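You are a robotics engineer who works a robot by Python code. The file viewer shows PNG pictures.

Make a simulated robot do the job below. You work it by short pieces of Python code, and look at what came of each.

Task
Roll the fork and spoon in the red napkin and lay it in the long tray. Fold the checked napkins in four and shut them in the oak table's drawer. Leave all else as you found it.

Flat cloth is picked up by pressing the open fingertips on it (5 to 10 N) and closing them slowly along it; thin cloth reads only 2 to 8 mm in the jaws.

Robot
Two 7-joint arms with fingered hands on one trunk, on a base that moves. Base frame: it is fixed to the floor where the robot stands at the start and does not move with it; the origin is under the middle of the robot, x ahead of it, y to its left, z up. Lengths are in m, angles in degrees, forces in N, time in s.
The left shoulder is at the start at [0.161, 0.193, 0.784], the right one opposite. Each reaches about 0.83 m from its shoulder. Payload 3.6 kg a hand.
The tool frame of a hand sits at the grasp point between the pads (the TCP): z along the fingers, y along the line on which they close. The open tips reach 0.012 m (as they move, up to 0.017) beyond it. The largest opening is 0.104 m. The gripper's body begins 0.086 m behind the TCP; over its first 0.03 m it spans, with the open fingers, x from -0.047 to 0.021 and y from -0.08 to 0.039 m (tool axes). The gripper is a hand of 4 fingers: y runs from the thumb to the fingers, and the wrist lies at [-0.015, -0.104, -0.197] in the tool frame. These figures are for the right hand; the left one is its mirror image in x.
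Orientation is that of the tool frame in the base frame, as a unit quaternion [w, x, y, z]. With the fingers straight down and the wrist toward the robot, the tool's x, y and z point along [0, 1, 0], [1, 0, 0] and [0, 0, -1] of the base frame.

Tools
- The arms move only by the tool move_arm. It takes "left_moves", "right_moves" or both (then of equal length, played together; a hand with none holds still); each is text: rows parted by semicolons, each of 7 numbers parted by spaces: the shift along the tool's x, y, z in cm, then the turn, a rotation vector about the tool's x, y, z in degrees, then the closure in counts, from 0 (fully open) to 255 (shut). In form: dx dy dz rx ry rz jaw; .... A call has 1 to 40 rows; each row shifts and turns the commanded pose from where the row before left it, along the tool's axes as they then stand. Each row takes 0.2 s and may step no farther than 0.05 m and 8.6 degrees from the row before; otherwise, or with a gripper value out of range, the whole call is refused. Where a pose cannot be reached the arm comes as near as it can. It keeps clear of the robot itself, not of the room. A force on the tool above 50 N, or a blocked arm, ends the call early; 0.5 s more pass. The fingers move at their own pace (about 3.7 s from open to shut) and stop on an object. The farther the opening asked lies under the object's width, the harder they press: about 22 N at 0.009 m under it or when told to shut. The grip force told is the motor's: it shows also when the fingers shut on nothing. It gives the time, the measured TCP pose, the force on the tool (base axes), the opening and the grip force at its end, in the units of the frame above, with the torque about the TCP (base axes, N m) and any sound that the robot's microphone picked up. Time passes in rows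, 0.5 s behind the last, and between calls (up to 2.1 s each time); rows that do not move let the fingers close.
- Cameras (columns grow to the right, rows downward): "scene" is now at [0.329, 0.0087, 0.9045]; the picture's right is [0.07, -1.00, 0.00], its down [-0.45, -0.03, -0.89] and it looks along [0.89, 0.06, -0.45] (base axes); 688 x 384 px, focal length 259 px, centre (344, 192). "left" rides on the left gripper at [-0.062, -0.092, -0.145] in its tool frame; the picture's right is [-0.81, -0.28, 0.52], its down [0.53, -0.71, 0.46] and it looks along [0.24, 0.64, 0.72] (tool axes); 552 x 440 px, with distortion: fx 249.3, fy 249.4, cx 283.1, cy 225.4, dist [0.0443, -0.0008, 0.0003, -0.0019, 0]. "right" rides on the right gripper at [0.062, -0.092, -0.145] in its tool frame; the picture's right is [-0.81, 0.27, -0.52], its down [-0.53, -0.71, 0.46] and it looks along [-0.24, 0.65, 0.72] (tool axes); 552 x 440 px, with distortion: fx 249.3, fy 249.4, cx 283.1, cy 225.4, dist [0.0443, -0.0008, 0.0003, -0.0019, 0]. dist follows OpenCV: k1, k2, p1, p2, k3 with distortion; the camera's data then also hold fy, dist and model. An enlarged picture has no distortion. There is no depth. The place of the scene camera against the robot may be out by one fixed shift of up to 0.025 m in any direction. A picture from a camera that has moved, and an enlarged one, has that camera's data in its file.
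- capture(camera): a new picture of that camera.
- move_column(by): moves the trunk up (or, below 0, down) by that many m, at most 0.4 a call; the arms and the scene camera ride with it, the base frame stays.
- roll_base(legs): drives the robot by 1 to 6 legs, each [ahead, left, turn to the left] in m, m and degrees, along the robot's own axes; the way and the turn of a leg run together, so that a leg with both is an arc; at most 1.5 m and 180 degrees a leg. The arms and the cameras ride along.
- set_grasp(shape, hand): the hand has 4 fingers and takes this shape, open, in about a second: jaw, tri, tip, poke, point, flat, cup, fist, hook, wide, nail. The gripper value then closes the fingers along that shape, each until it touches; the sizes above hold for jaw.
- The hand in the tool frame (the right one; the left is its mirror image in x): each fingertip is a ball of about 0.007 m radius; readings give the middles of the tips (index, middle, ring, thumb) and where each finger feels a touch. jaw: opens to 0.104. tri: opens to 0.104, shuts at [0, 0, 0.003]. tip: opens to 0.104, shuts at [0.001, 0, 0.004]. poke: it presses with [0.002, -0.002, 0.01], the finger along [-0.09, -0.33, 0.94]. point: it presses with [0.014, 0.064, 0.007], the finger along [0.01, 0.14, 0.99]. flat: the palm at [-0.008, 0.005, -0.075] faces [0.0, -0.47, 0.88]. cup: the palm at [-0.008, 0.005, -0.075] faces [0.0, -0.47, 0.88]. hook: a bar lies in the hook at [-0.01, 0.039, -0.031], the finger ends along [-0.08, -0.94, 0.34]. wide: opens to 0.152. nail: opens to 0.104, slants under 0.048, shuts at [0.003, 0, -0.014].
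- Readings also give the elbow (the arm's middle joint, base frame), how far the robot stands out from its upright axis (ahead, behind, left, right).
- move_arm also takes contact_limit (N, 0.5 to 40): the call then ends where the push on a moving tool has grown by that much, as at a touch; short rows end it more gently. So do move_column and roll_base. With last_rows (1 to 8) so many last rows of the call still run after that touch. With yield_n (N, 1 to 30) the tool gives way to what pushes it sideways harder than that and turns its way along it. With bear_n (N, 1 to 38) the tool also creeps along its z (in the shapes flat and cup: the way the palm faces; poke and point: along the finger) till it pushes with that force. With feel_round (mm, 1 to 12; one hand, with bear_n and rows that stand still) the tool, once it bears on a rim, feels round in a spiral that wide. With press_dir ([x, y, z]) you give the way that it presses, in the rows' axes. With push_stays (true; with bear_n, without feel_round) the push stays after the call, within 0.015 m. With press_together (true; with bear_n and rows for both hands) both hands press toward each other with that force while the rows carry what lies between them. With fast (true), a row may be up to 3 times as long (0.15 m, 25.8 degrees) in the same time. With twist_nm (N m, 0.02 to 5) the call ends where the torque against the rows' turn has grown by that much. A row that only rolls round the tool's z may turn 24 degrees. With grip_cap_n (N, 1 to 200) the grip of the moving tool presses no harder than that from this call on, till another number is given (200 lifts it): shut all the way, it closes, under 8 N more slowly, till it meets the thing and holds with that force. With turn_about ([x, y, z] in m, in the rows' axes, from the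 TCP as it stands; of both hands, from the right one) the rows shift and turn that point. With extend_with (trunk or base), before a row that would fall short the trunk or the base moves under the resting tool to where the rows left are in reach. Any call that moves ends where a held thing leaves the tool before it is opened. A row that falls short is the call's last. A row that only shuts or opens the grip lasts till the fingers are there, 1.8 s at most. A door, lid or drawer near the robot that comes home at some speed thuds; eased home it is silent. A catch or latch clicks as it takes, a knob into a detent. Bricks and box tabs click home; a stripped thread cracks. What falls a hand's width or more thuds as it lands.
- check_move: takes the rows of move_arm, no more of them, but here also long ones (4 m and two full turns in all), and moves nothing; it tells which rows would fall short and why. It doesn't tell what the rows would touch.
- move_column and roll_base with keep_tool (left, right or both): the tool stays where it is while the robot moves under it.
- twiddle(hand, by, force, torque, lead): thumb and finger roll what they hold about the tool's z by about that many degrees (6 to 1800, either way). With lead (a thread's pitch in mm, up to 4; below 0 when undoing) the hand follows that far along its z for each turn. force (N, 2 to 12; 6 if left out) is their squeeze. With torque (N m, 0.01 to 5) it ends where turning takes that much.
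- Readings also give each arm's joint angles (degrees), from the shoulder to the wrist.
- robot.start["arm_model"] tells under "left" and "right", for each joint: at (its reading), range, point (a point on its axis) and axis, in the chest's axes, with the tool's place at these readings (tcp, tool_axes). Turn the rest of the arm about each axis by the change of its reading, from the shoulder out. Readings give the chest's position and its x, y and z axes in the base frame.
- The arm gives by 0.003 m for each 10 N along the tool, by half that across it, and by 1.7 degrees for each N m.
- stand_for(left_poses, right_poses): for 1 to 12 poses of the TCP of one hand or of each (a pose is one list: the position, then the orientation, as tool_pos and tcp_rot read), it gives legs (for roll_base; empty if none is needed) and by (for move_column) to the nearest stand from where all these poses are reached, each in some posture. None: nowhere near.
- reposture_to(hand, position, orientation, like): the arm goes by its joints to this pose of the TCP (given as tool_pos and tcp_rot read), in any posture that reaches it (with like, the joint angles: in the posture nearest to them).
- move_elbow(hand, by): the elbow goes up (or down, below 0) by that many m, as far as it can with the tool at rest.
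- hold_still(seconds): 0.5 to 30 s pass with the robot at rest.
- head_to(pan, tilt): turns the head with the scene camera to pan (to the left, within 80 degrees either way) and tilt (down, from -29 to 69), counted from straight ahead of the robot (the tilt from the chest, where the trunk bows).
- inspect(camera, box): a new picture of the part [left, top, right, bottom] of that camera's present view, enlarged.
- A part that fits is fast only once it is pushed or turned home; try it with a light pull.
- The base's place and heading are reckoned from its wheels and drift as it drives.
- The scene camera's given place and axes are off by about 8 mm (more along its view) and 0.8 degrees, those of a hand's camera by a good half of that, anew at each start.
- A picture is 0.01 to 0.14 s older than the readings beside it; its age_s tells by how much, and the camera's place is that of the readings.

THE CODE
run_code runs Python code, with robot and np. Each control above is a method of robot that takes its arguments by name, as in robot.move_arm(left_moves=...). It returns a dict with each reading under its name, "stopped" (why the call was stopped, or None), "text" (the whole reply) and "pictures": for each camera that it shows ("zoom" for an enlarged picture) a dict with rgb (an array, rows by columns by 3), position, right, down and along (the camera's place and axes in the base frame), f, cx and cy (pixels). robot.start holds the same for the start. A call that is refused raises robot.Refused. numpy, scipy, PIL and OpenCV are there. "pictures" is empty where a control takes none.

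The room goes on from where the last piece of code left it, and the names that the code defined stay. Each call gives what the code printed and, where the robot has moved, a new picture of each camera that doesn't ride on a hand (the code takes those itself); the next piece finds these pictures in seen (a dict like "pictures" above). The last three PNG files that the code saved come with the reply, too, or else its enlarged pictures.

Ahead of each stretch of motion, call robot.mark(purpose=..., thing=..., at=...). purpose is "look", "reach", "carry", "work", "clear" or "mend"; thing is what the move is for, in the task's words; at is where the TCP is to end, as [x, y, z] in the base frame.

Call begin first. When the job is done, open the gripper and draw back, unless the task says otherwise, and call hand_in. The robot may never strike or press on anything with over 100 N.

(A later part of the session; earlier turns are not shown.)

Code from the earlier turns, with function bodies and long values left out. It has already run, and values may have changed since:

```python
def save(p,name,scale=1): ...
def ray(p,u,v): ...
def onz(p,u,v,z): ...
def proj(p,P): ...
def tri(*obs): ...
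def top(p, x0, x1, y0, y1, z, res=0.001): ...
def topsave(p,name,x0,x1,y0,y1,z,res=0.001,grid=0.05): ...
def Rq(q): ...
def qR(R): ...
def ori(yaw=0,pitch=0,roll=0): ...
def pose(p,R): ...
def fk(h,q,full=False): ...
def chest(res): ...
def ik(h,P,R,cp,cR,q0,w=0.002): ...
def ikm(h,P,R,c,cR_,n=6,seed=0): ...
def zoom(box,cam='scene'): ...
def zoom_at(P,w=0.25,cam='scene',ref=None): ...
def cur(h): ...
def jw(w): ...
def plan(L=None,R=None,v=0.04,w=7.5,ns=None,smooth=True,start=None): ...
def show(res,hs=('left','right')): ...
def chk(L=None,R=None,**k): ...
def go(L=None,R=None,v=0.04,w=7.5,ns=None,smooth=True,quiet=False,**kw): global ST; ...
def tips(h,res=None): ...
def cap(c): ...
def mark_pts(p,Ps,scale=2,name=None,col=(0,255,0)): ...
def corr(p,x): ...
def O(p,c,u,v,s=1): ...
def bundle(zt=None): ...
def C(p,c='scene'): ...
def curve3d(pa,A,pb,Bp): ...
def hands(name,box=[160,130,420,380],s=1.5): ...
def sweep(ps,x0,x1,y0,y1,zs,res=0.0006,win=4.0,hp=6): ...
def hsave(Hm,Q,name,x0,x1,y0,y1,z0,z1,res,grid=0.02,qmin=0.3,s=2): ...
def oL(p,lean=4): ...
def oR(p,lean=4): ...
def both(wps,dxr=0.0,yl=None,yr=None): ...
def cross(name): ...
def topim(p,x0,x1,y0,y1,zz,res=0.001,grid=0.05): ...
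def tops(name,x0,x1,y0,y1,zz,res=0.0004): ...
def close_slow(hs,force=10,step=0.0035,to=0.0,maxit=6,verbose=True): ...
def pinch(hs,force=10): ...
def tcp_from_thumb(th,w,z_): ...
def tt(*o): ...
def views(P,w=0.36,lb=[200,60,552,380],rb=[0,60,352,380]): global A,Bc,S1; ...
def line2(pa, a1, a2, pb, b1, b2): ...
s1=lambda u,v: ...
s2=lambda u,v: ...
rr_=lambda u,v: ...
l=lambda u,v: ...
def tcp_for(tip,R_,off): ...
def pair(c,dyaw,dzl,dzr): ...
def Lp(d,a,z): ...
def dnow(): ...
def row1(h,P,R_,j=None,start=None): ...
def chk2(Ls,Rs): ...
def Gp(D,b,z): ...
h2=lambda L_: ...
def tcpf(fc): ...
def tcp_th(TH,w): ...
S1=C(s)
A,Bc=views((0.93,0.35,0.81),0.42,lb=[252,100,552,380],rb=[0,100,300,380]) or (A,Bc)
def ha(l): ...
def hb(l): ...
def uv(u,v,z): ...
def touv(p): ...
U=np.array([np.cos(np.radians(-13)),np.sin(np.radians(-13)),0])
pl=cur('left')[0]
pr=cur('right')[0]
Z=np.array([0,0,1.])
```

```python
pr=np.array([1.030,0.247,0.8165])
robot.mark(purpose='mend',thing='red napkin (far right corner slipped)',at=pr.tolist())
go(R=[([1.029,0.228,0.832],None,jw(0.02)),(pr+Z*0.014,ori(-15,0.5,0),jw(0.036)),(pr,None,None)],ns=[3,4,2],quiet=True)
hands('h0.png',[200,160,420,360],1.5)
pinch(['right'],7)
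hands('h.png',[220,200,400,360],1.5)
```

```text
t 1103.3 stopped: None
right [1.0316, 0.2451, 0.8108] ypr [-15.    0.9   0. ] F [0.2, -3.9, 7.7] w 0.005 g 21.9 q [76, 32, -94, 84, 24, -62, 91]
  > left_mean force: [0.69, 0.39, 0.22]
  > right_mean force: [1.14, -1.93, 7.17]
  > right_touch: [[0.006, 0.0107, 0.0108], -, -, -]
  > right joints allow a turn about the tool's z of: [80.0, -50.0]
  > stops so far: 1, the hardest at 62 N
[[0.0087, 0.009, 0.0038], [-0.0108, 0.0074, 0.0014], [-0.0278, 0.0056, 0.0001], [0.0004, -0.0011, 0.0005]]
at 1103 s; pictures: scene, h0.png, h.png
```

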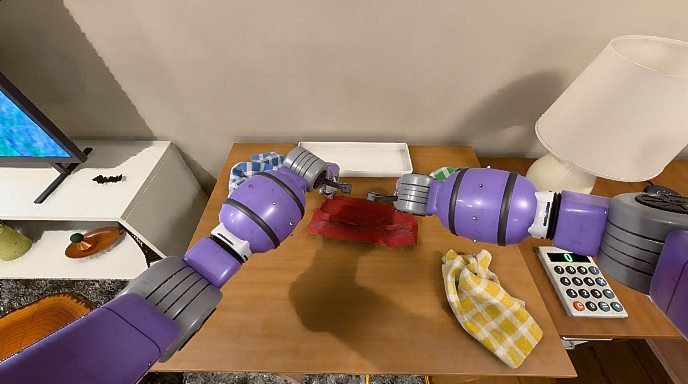

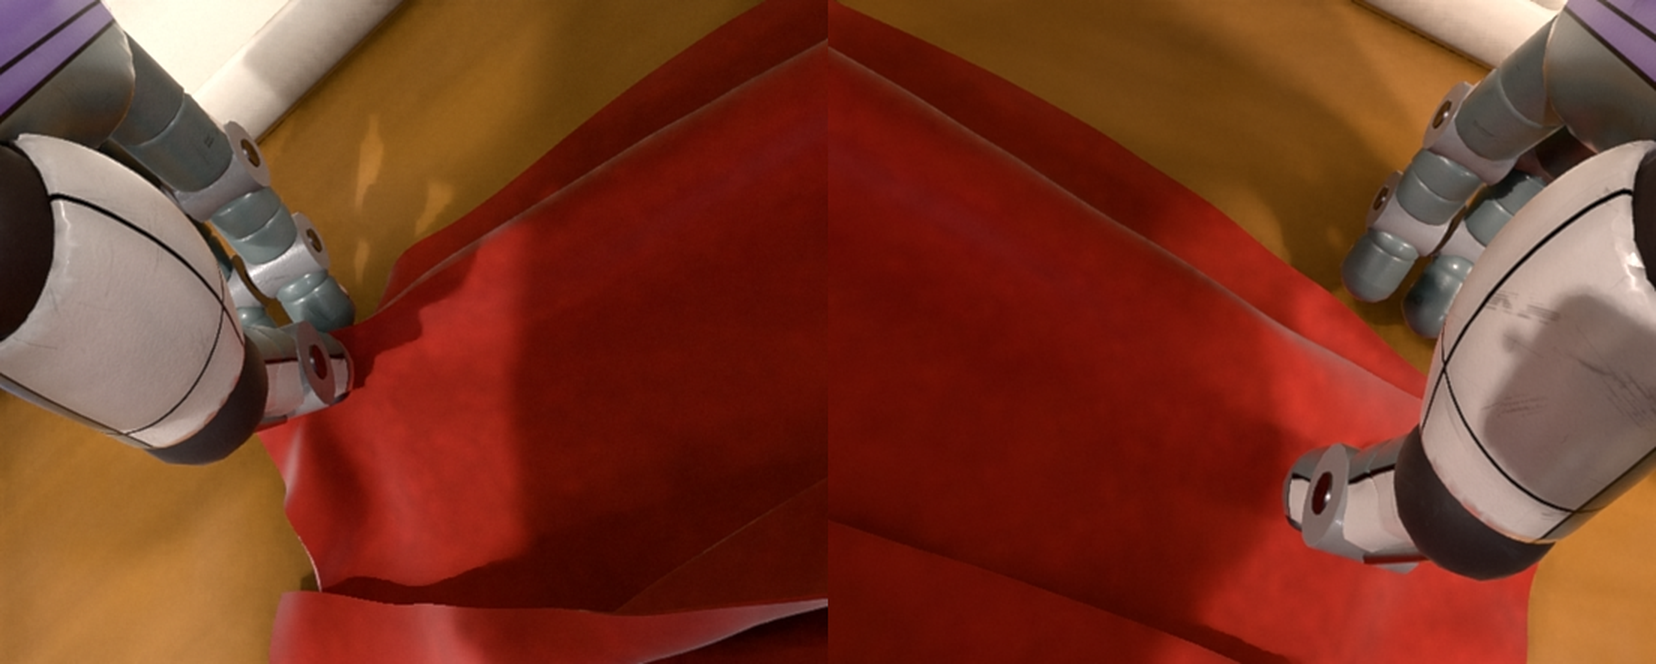

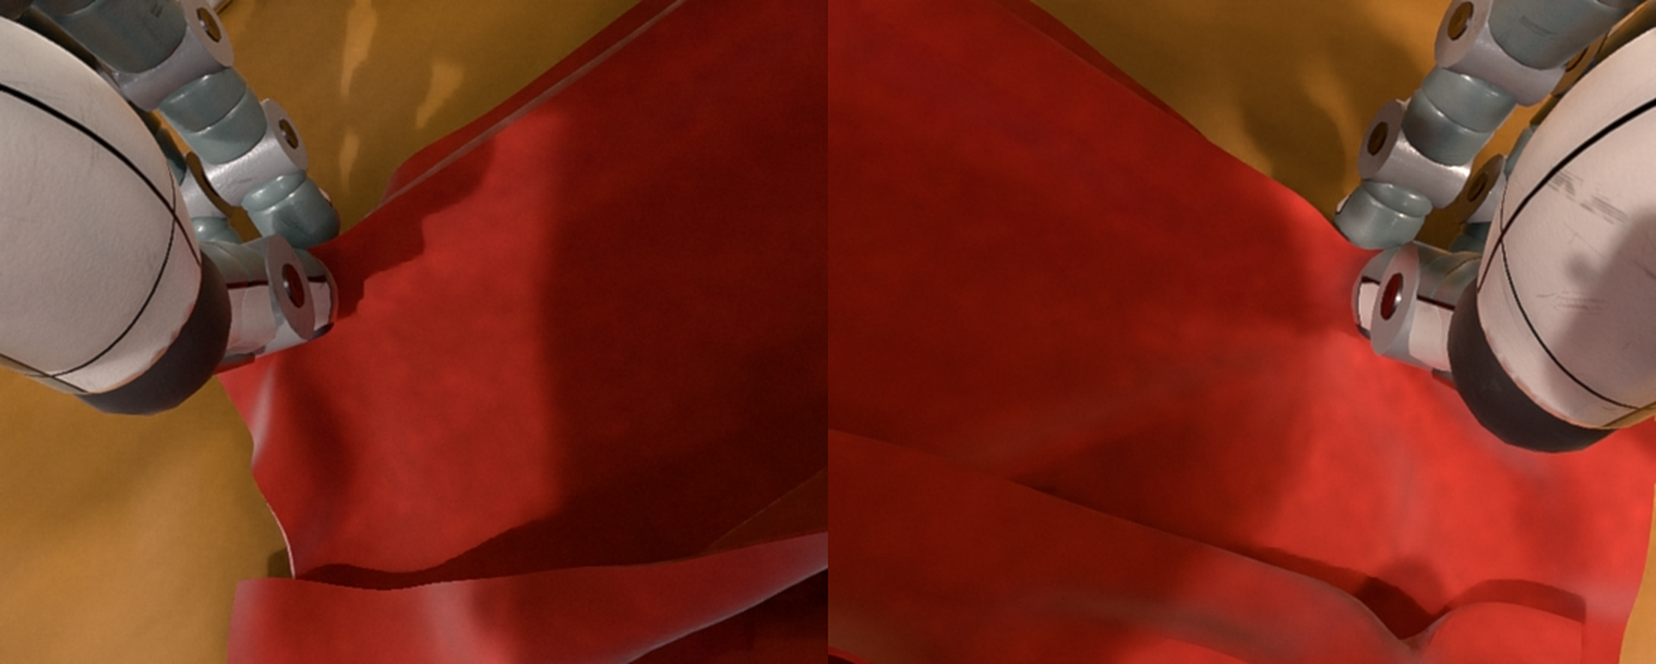

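```python
pl=cur('left')[0]; pr=cur('right')[0]
robot.mark(purpose='work',thing='red napkin (outer turn over the bundle)',at=[0.91,0.265,0.825])
go([(pl+Z*0.002,None,255),([1.052,0.433,0.853],ori(-13,3,0),None),([1.012,0.443,0.872],ori(-13,10,0),None)],
   [(pr+Z*0.011,None,255),([1.014,0.248,0.85],ori(-14,3,0),None),([0.975,0.255,0.869],ori(-13,10,0),None)],ns=[4,3,3],grip_cap_n=20)
views([0.98,0.345,0.82],0.36,lb=[220,160,552,440],rb=[0,160,332,440])
```

```text
t 1106.2 stopped: None
left [1.0123, 0.4425, 0.8718] ypr [-13.   10.1  -0.1] F [0.7, -0.2, 0.2] w 0.0029 g 20.2 q [39, 19, -39, 99, 7, -62, 31]
right [0.9742, 0.2574, 0.8655] ypr [-13.    9.4   0.2] F [0.3, 0.2, -0.2] w 0.0027 g 20.0 q [76, 40, -96, 108, 10, -77, 100]
  > left joints allow a turn about the tool's z of: [150.0, -70.0]
  > right joints allow a turn about the tool's z of: [100.0, -80.0]
  > stops so far: 1, the hardest at 62 N
at 1107 s; pictures: scene, h.png, z.png
```

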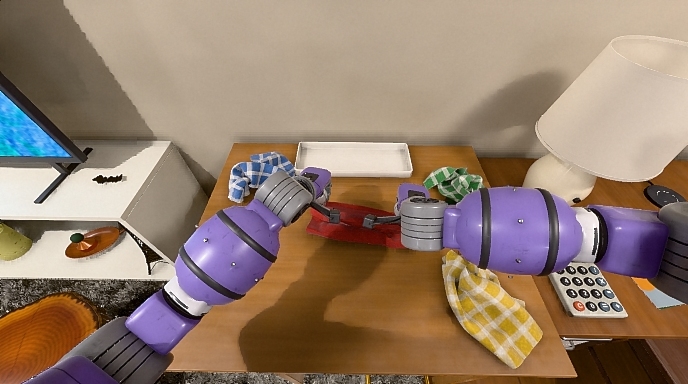

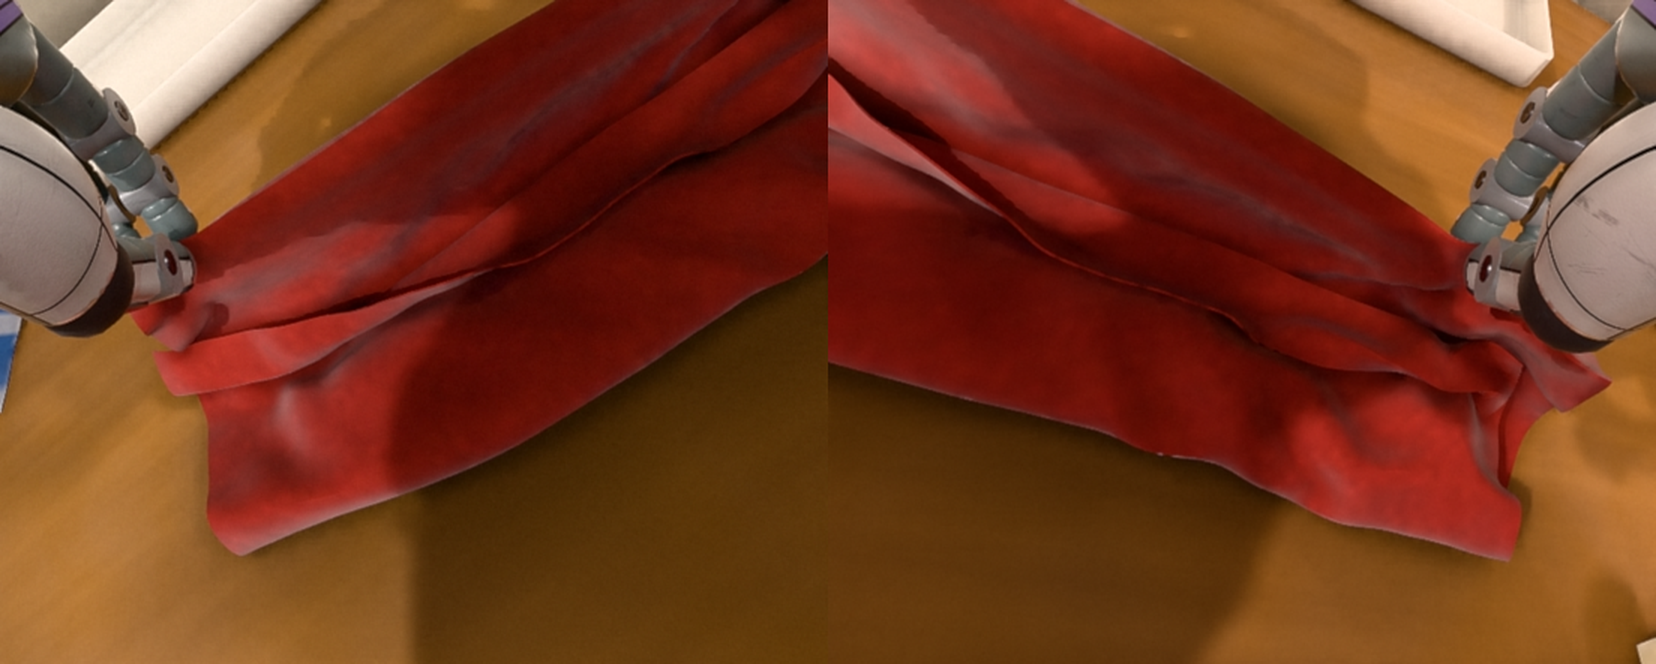

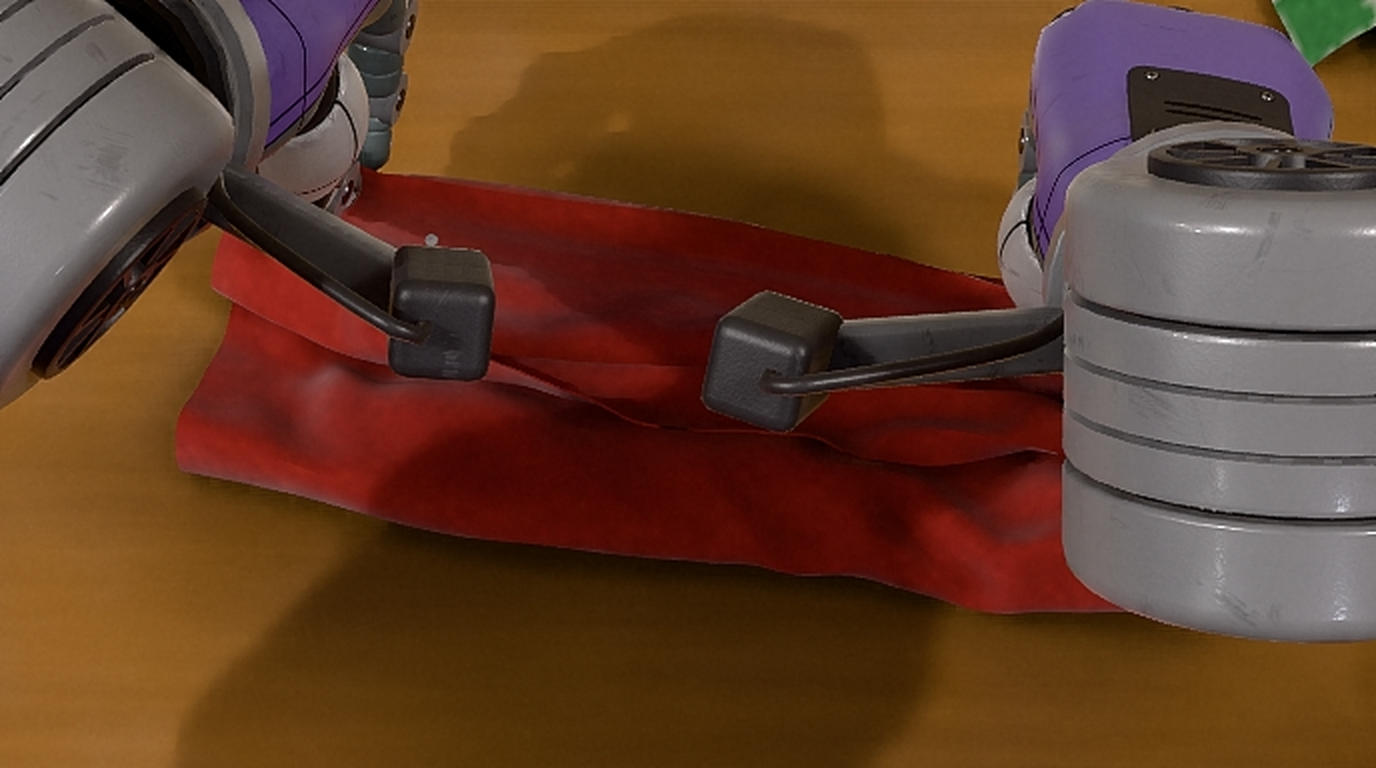

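```python
for uv_ in [(178,470),(400,525),(680,558),(860,580),(1000,612)]: print(onz(S1,uv_[0]/2,uv_[1]/2,0.81).round(3))
L=[([0.975,0.452,0.868],ori(-13,17,0),None),([0.948,0.458,0.845],ori(-13,22,0),None)]
R=[([0.938,0.264,0.865],ori(-13,17,0),None),([0.912,0.270,0.843],ori(-13,22,0),None)]
m,e,n=plan(L,R,ns=[3,4]); print(robot.check_move(**m)['text'][:100])
go(L,R,ns=[3,4])
views([0.96,0.345,0.82],0.36,lb=[220,120,552,400],rb=[0,120,332,400])
```

```text
[0.96  0.485 0.81 ]
[0.943 0.426 0.81 ]
[0.934 0.353 0.81 ]
[0.927 0.307 0.81 ]
[0.918 0.272 0.81 ]
every row is in reach
left fingertips at the last pose, as now bent (base frame): [[0.958, 0.45, 0.8
t 1109.3 stopped: None
left [0.9479, 0.4583, 0.8454] ypr [-13.1  22.2   0.1] F [0.2, -2.4, 0.6] w 0.0028 g 20.1 q [19, 24, -36, 110, -12, -46, 39]
right [0.9107, 0.2703, 0.8425] ypr [-13.1  22.2   0.1] F [0.8, 1.9, -0.3] w 0.0025 g 20.5 q [66, 38, -104, 115, -15, -91, 111]
  > left joints allow a turn about the tool's z of: [70.0, -40.0]
  > right joints allow a turn about the tool's z of: [110.0, -100.0]
  > stops so far: 1, the hardest at 62 N
at 1109 s; pictures: scene, h.png, z.png
```

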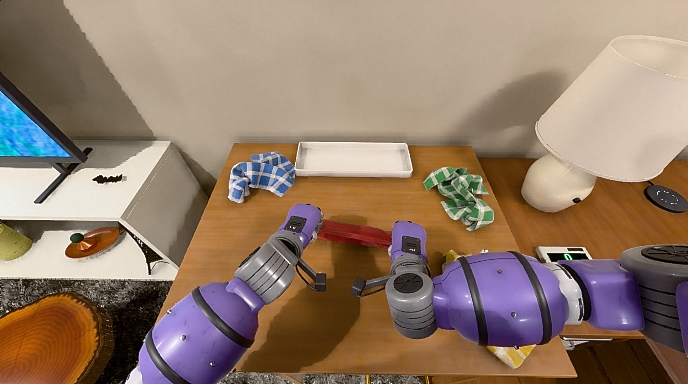

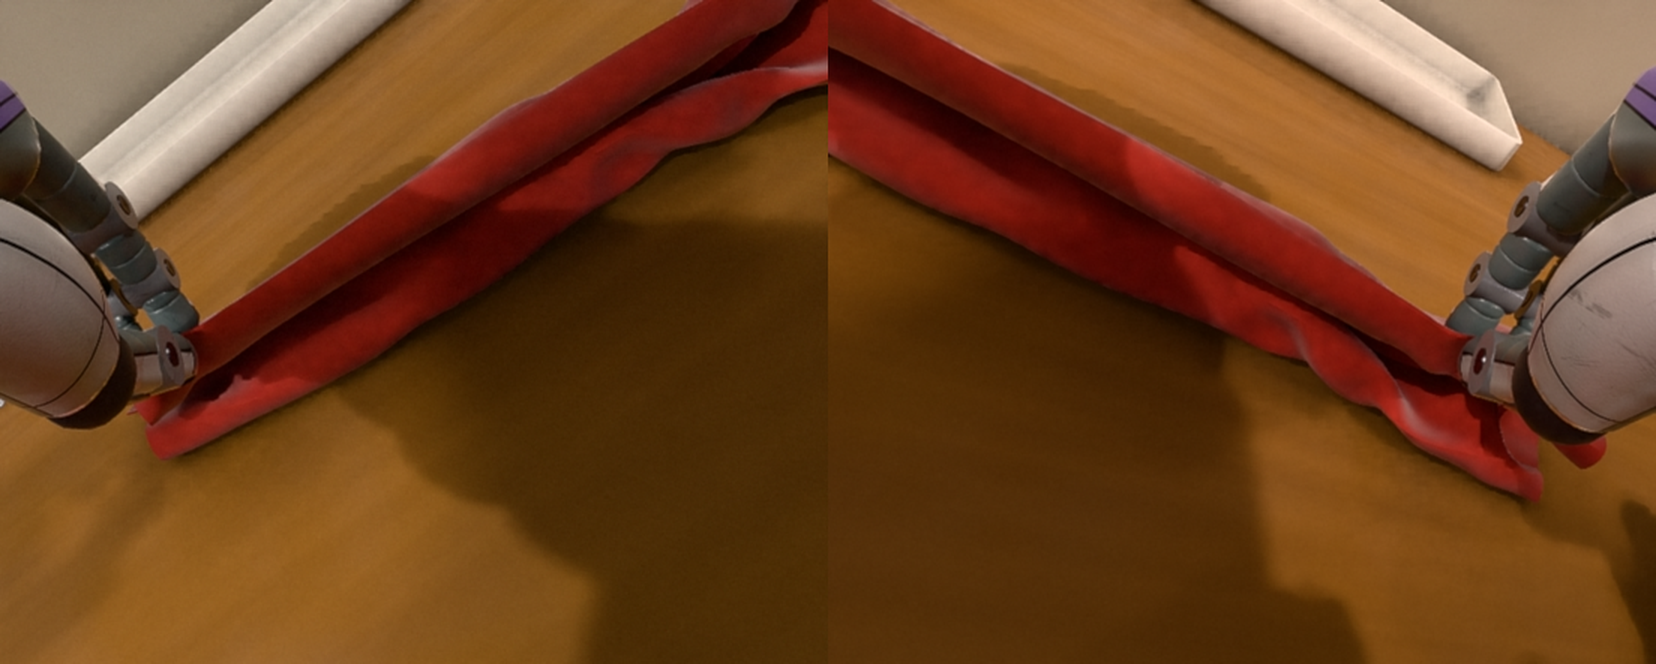

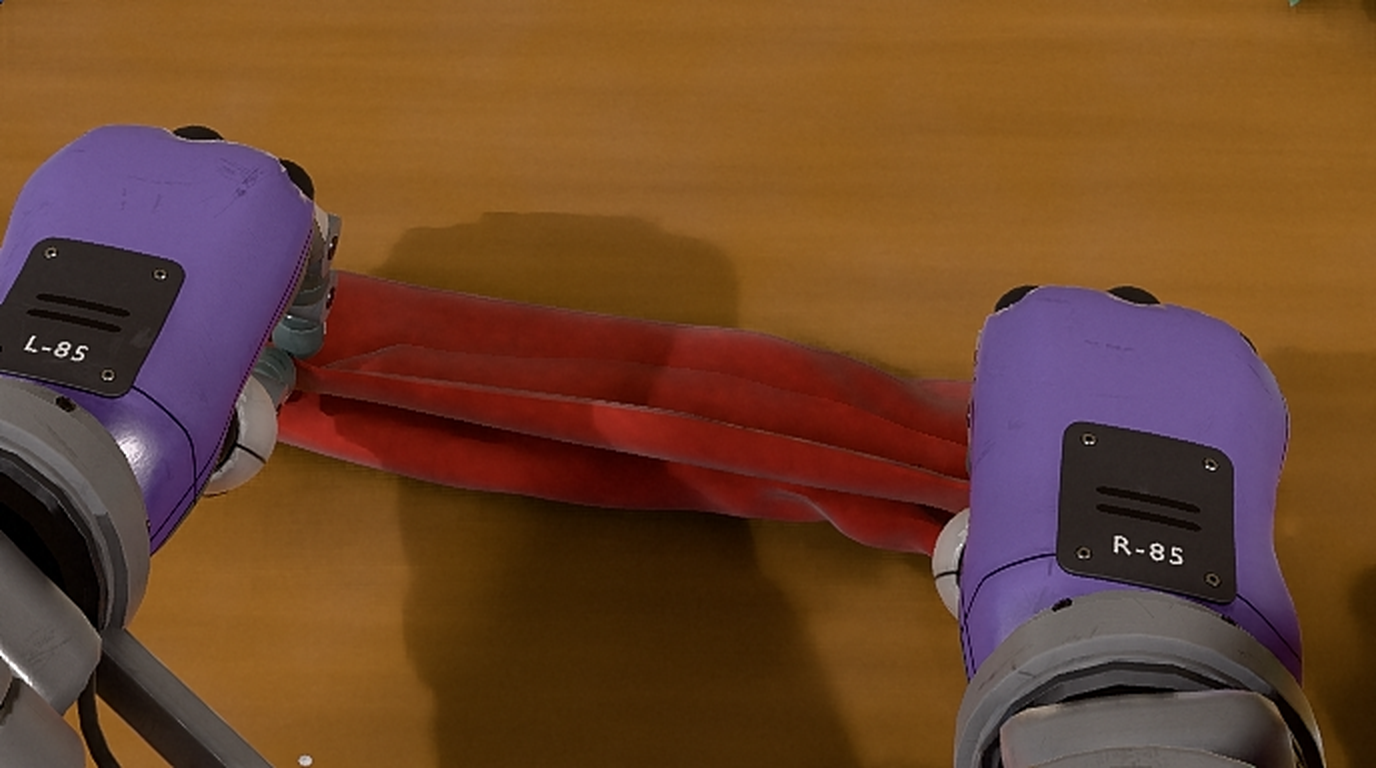

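```python
L=[([0.936,0.459,0.835],ori(-13,24,0),None),([0.931,0.459,0.820],ori(-13,25,0),None)]
R=[([0.900,0.275,0.833],ori(-13,24,0),None),([0.895,0.277,0.820],ori(-13,25,0),None)]
m,e,n=plan(L,R,ns=[3,3]); print(robot.check_move(**m)['text'][:100])
go(L,R,ns=[3,3])
views([0.95,0.345,0.82],0.36,lb=[220,120,552,400],rb=[0,120,332,400])
```

```text
every row is in reach
left fingertips at the last pose, as now bent (base frame): [[0.941, 0.451, 0.
t 1111.0 stopped: None
left [0.9315, 0.4594, 0.8198] ypr [-13.1  24.6   0.1] F [0.7, 0.4, 0.7] w 0.0028 g 19.8 q [14, 23, -35, 107, -20, -39, 44]
right [0.896, 0.2762, 0.82] ypr [-13.   24.8  -0.2] F [0.1, -0.9, -0.1] w 0.0025 g 19.8 q [62, 35, -107, 111, -21, -93, 115]
  > left joints allow a turn about the tool's z of: [90.0, -30.0]
  > right joints allow a turn about the tool's z of: [120.0, -110.0]
  > stops so far: 1, the hardest at 62 N
at 1112 s; pictures: scene, h.png, z.png
```

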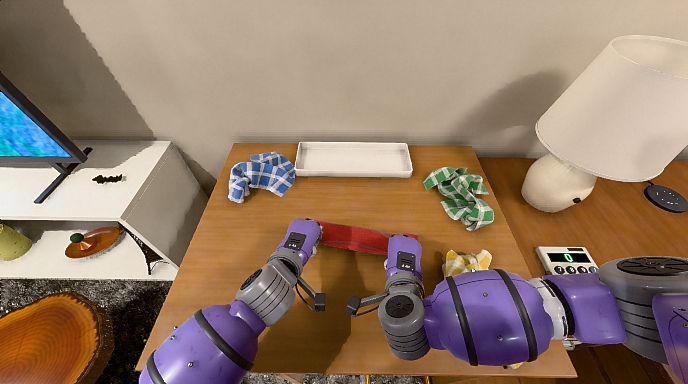

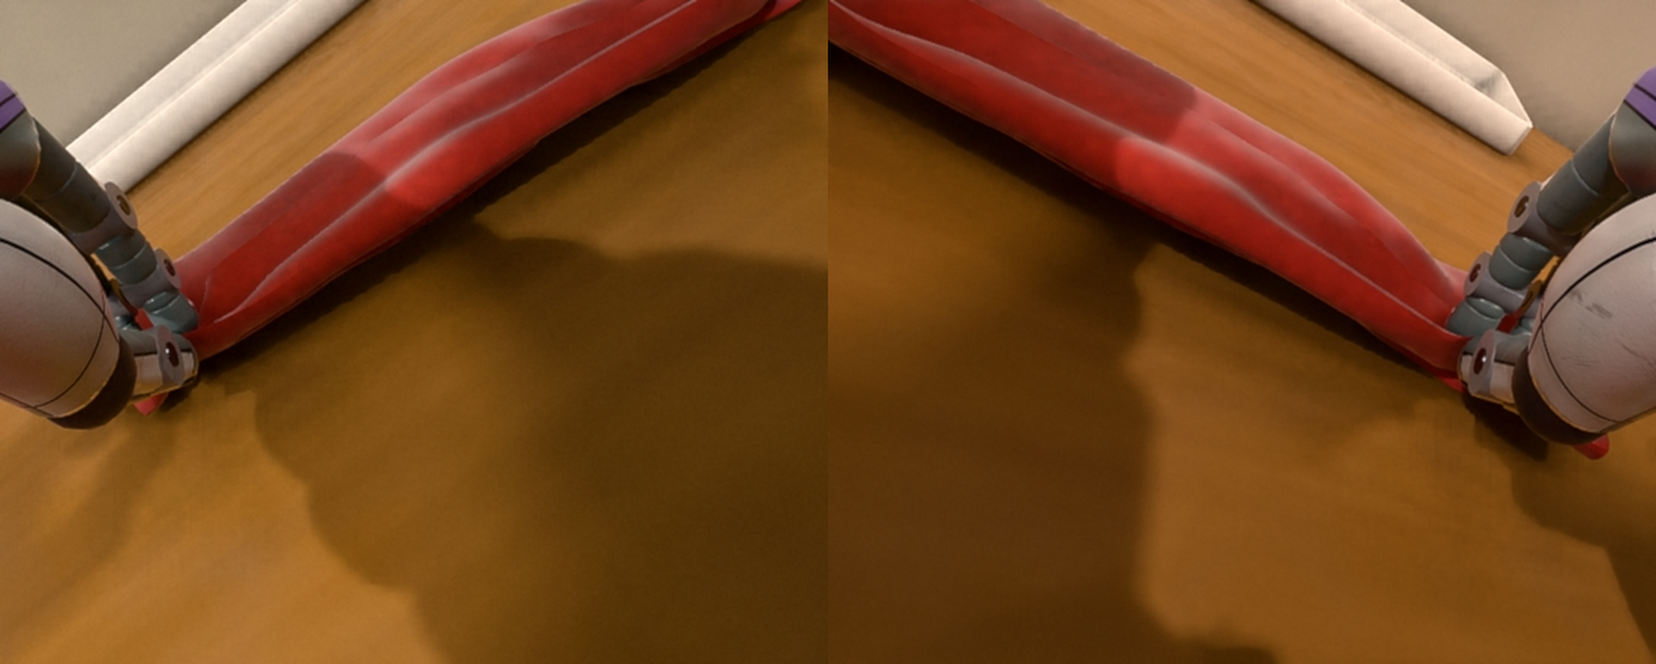

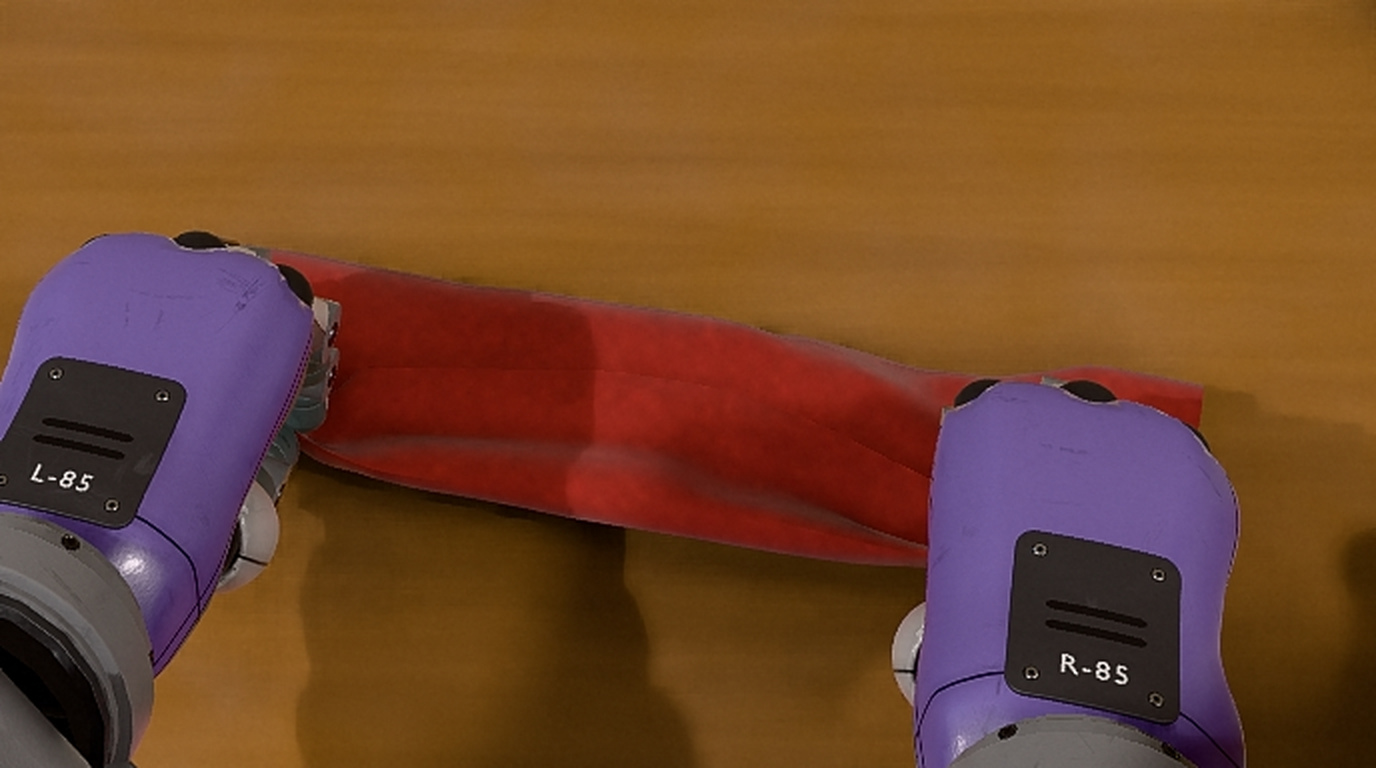

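```python
robot.mark(purpose='clear',thing='red napkin roll',at=[0.91,0.19,0.87])
pl=cur('left')[0]; pr=cur('right')[0]
L=[(pl-U*0.007+Z*0.001,None,jw(0.016)),(pl-U*0.03+Z*0.008,ori(-13,18,0),jw(0.022)),([0.925,0.50,0.86],ori(-13,0,-4),jw(0.04)),([0.965,0.51,0.875],ori(-13,-15,-8),jw(0.06))]
R=[(pr-U*0.007+Z*0.001,None,jw(0.016)),(pr-U*0.03+Z*0.008,ori(-13,18,0),jw(0.022)),([0.88,0.23,0.862],ori(-13,0,4),jw(0.04)),([0.91,0.19,0.88],ori(-13,-15,8),jw(0.06))]
m,e,n=plan(L,R,ns=[4,3,4,3]); print(robot.check_move(**m)['text'][:100])
go(L,R,ns=[4,3,4,3])
views([0.95,0.345,0.82],0.36,lb=[220,160,552,440],rb=[0,160,332,440])
topsave(S1,'top.png',0.86,1.04,0.17,0.52,0.812,0.0003,0.02)
```

```text
every row is in reach
left fingertips at the last pose, as now bent (base frame): [[0.973, 0.502, 0.
t 1115.5 stopped: None
left [0.9645, 0.5102, 0.8747] ypr [-13.  -14.7  -8. ] F [0.5, 0.5, 0.3] w 0.058 g 0.0 q [45, 27, -34, 97, 36, -82, 25]
right [0.9101, 0.1903, 0.8808] ypr [-13.  -14.8   8. ] F [0.0, -0.9, -0.5] w 0.0581 g 0.0 q [82, 59, -94, 114, 45, -61, 84]
  > left joints allow a turn about the tool's z of: [100.0, -130.0]
  > right joints allow a turn about the tool's z of: [120.0, -40.0]
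  > stops so far: 1, the hardest at 62 N
at 1115 s; pictures: scene, h.png, z.png, top.png
```

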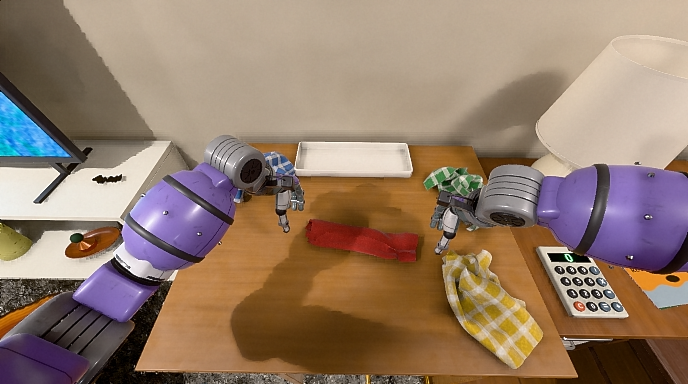

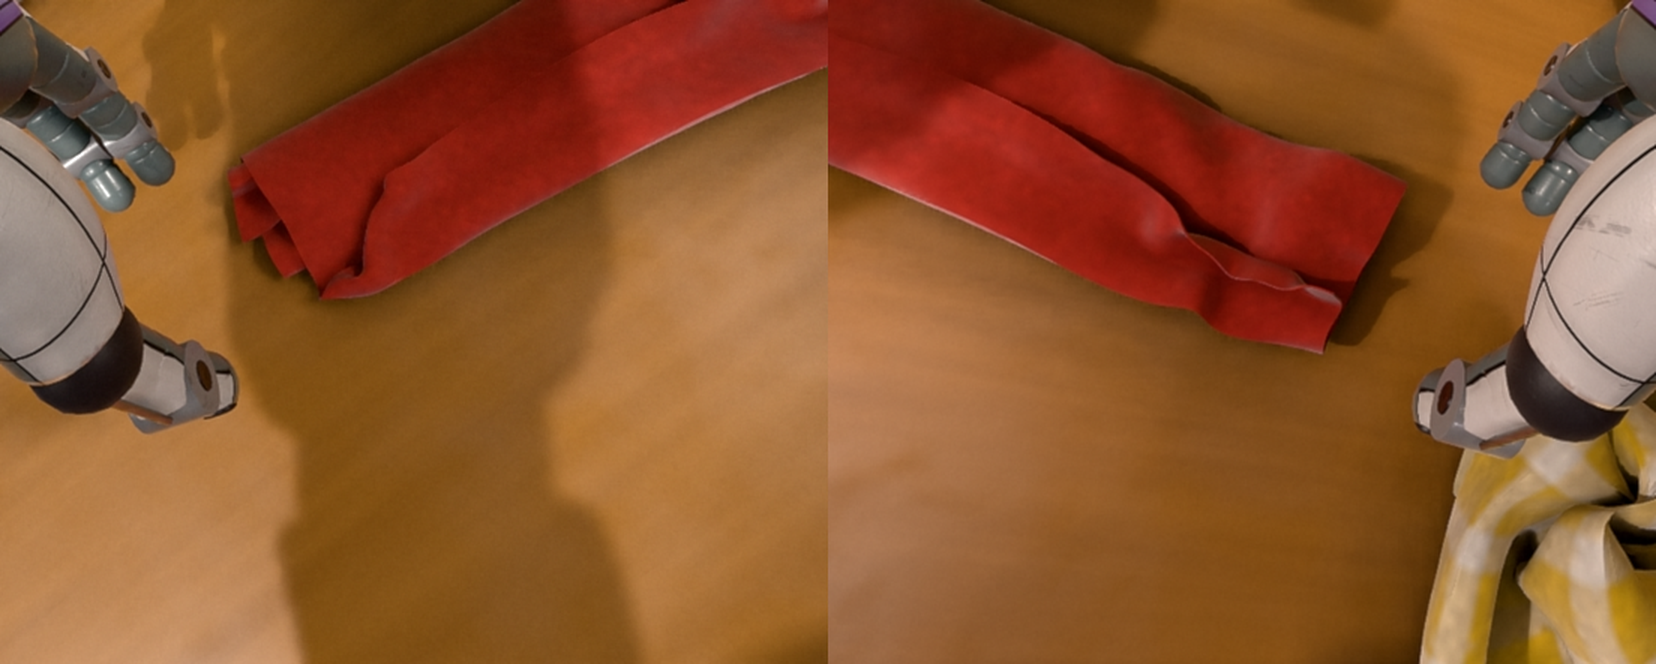

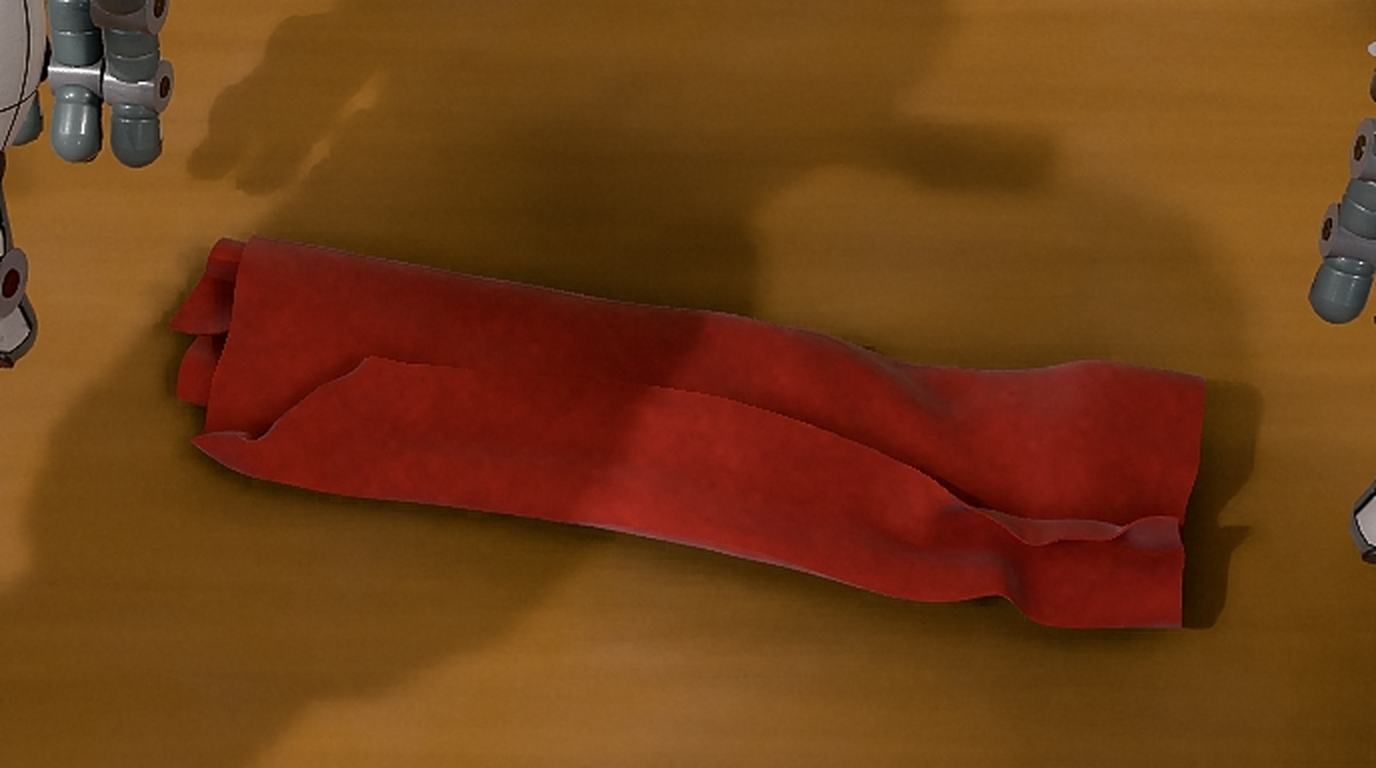

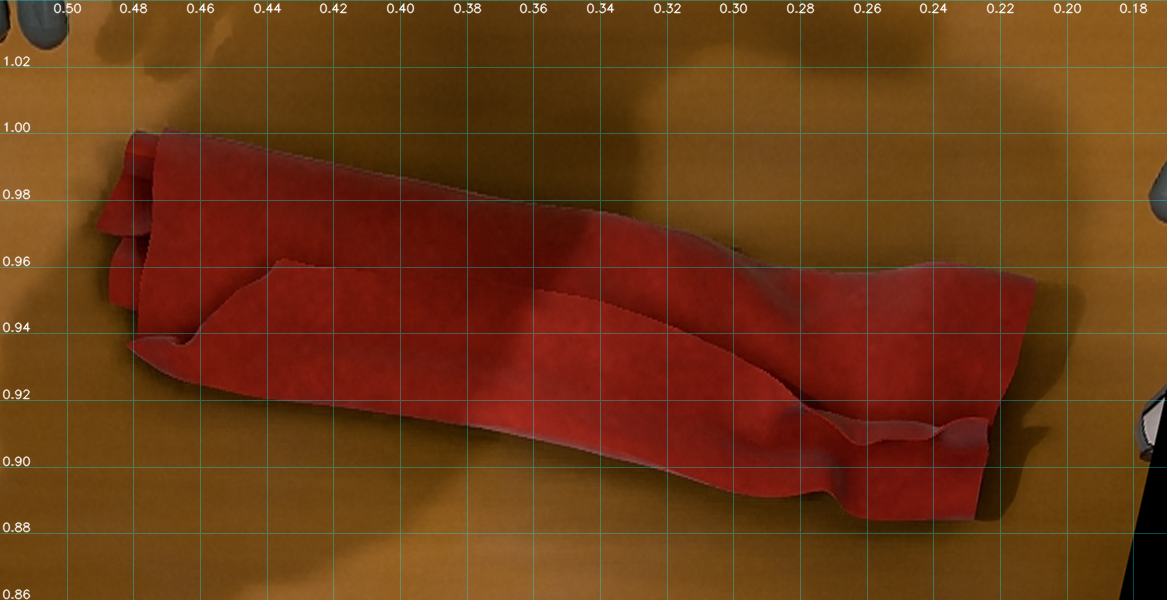

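```python
a=zoom([400,60,552,230],'left'); save(a,'a.png',2); A3=C(a,'left')
b=zoom([20,140,260,320],'right'); save(b,'b.png',2); B3=C(b,'right')
hemS=h2([(260,438),(310,395),(368,356),(470,368),(600,380),(700,392),(800,418),(900,460),(960,497),(1000,512),(1120,525),(1178,518)])
for r in curve3d(A,ha([(360,262),(372,210),(388,178),(455,128),(560,58),(620,28),(680,2)]),S1,hemS): print('L',r[0].round(4),r[1])
for r in curve3d(Bc,hb([(960,80),(1020,105),(1080,140),(1140,180),(1178,215),(1195,235),(1300,275),(1340,300)]),S1,hemS): print('R',r[0].round(4),r[1])
```

```text
L [0.9383 0.4621 0.812 ] [0.0001, 0.0001]
L [0.9486 0.447  0.8189] [0.0, 0.0]
L [0.9519 0.4364 0.8268] [0.0001, 0.0001]
L [0.9515 0.4062 0.8235] [0.0, 0.0]
L [0.9472 0.3633 0.8229] [0.0001, 0.0001]
L [0.941  0.3463 0.8293] [0.0001, 0.0001]
L [0.9352 0.328  0.8296] [0.0, 0.0]
R [0.9466 0.3604 0.8231] [0.0001, 0.0001]
R [0.9431 0.3416 0.8231] [0.0, 0.0]
R [0.9358 0.3203 0.8246] [0.0, 0.0]
R [0.9283 0.3001 0.8203] [0.0003, 0.0003]
R [0.9194 0.285  0.8191] [0.0002, 0.0002]
R [0.9133 0.2772 0.8215] [0.0, 0.0]
R [0.9071 0.2404 0.8218] [0.0, 0.0]
R [0.9012 0.2278 0.8341] [0.0026, 0.0026]
at 1115 s; pictures: a.png, b.png
```

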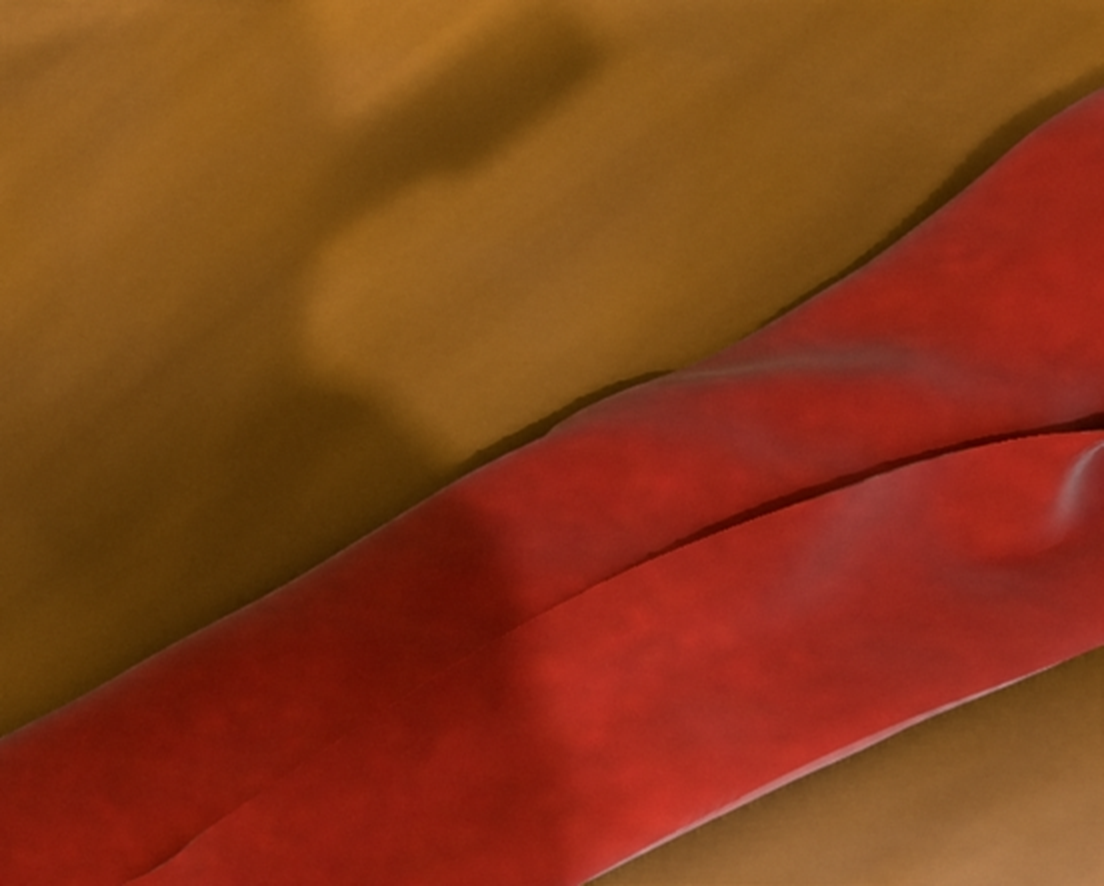

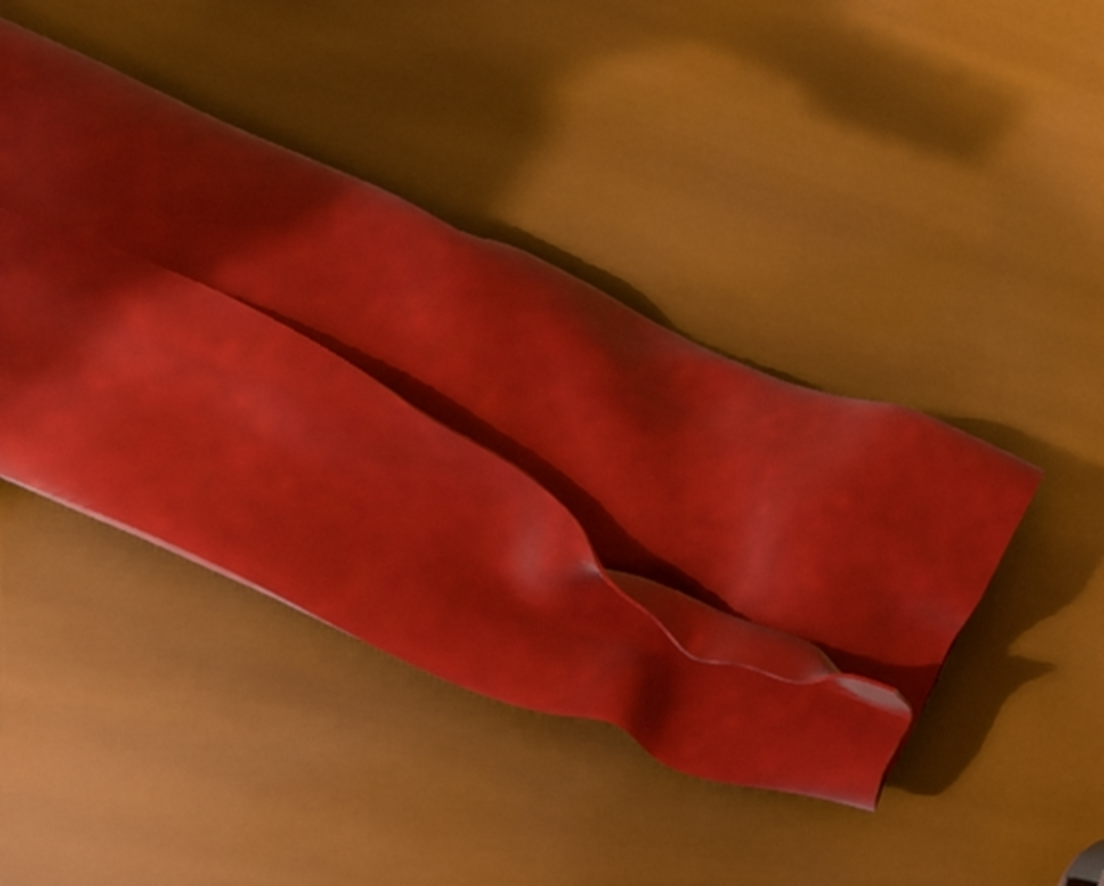

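```python
Rh=ori(-18,0,0); o=0.07
off=np.array([0.006,o/2+0.007,0.004])   # index tip in the right tool frame
def itip(p): return tcp_for(p,Rh,off)
robot.mark(purpose='work',thing='red napkin (turn out the folded-back hem)',at=itip([0.885,0.305,0.814]).tolist())
L=[([0.965,0.56,0.89],ori(-13,-8,-8),None),([0.965,0.60,0.895],ori(-13,-3,-8),None)]
R=[(itip([0.945,0.28,0.855]),Rh,jw(o)),(itip([0.943,0.293,0.8225]),Rh,jw(o))]
m,e,n=plan(L,R,ns=[4,4]); print(robot.check_move(**m)['text'][:100])
go(L,R,ns=[4,4]); print(tips('right'))
b=zoom([60,130,330,360],'right'); save(b,'b0.png',1.5)
go(R=[(itip([0.918,0.298,0.8215]),None,None),(itip([0.898,0.303,0.818]),None,None),(itip([0.882,0.308,0.8145]),None,None)],ns=[5,4,3])
b=zoom([60,130,330,360],'right'); save(b,'b.png',1.5)
p=zoom_at([0.93,0.35,0.81],0.36); save(p,'z.png',2); S1=C(p)
```

```text
every row is in reach
left fingertips at the last pose, as now bent (base frame): [[0.999, 0.586, 0.
t 1117.4 stopped: None
left [0.9651, 0.6005, 0.8948] ypr [-13.2  -2.8  -8.3] F [0.8, 0.5, 0.4] w 0.058 g 0.0 q [34, 42, -24, 105, 44, -68, 18]
right [0.9014, 0.3006, 0.8258] ypr [-17.8   0.1   0.2] F [-0.2, -0.8, -0.1] w 0.0689 g 0.0 q [72, 34, -100, 110, 16, -86, 109]
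  > left joints allow a turn about the tool's z of: [170.0, -80.0]
  > right joints allow a turn about the tool's z of: [90.0, -90.0]
  > stops so far: 1, the hardest at 62 N
[[0.9428 0.2928 0.8212]
 [0.938  0.2767 0.8221]
 [0.9336 0.2612 0.8262]
 [0.8608 0.3139 0.8228]]
t 1120.4 stopped: None
right [0.8404, 0.3149, 0.8192] ypr [-17.9   0.1   0.2] F [0.0, -0.7, -0.5] w 0.0689 g 0.0 q [68, 32, -104, 118, 11, -94, 115]
  > right joints allow a turn about the tool's z of: [70.0, -100.0]
  > stops so far: 1, the hardest at 62 N
at 1121 s; pictures: scene, b0.png, b.png, z.png
```

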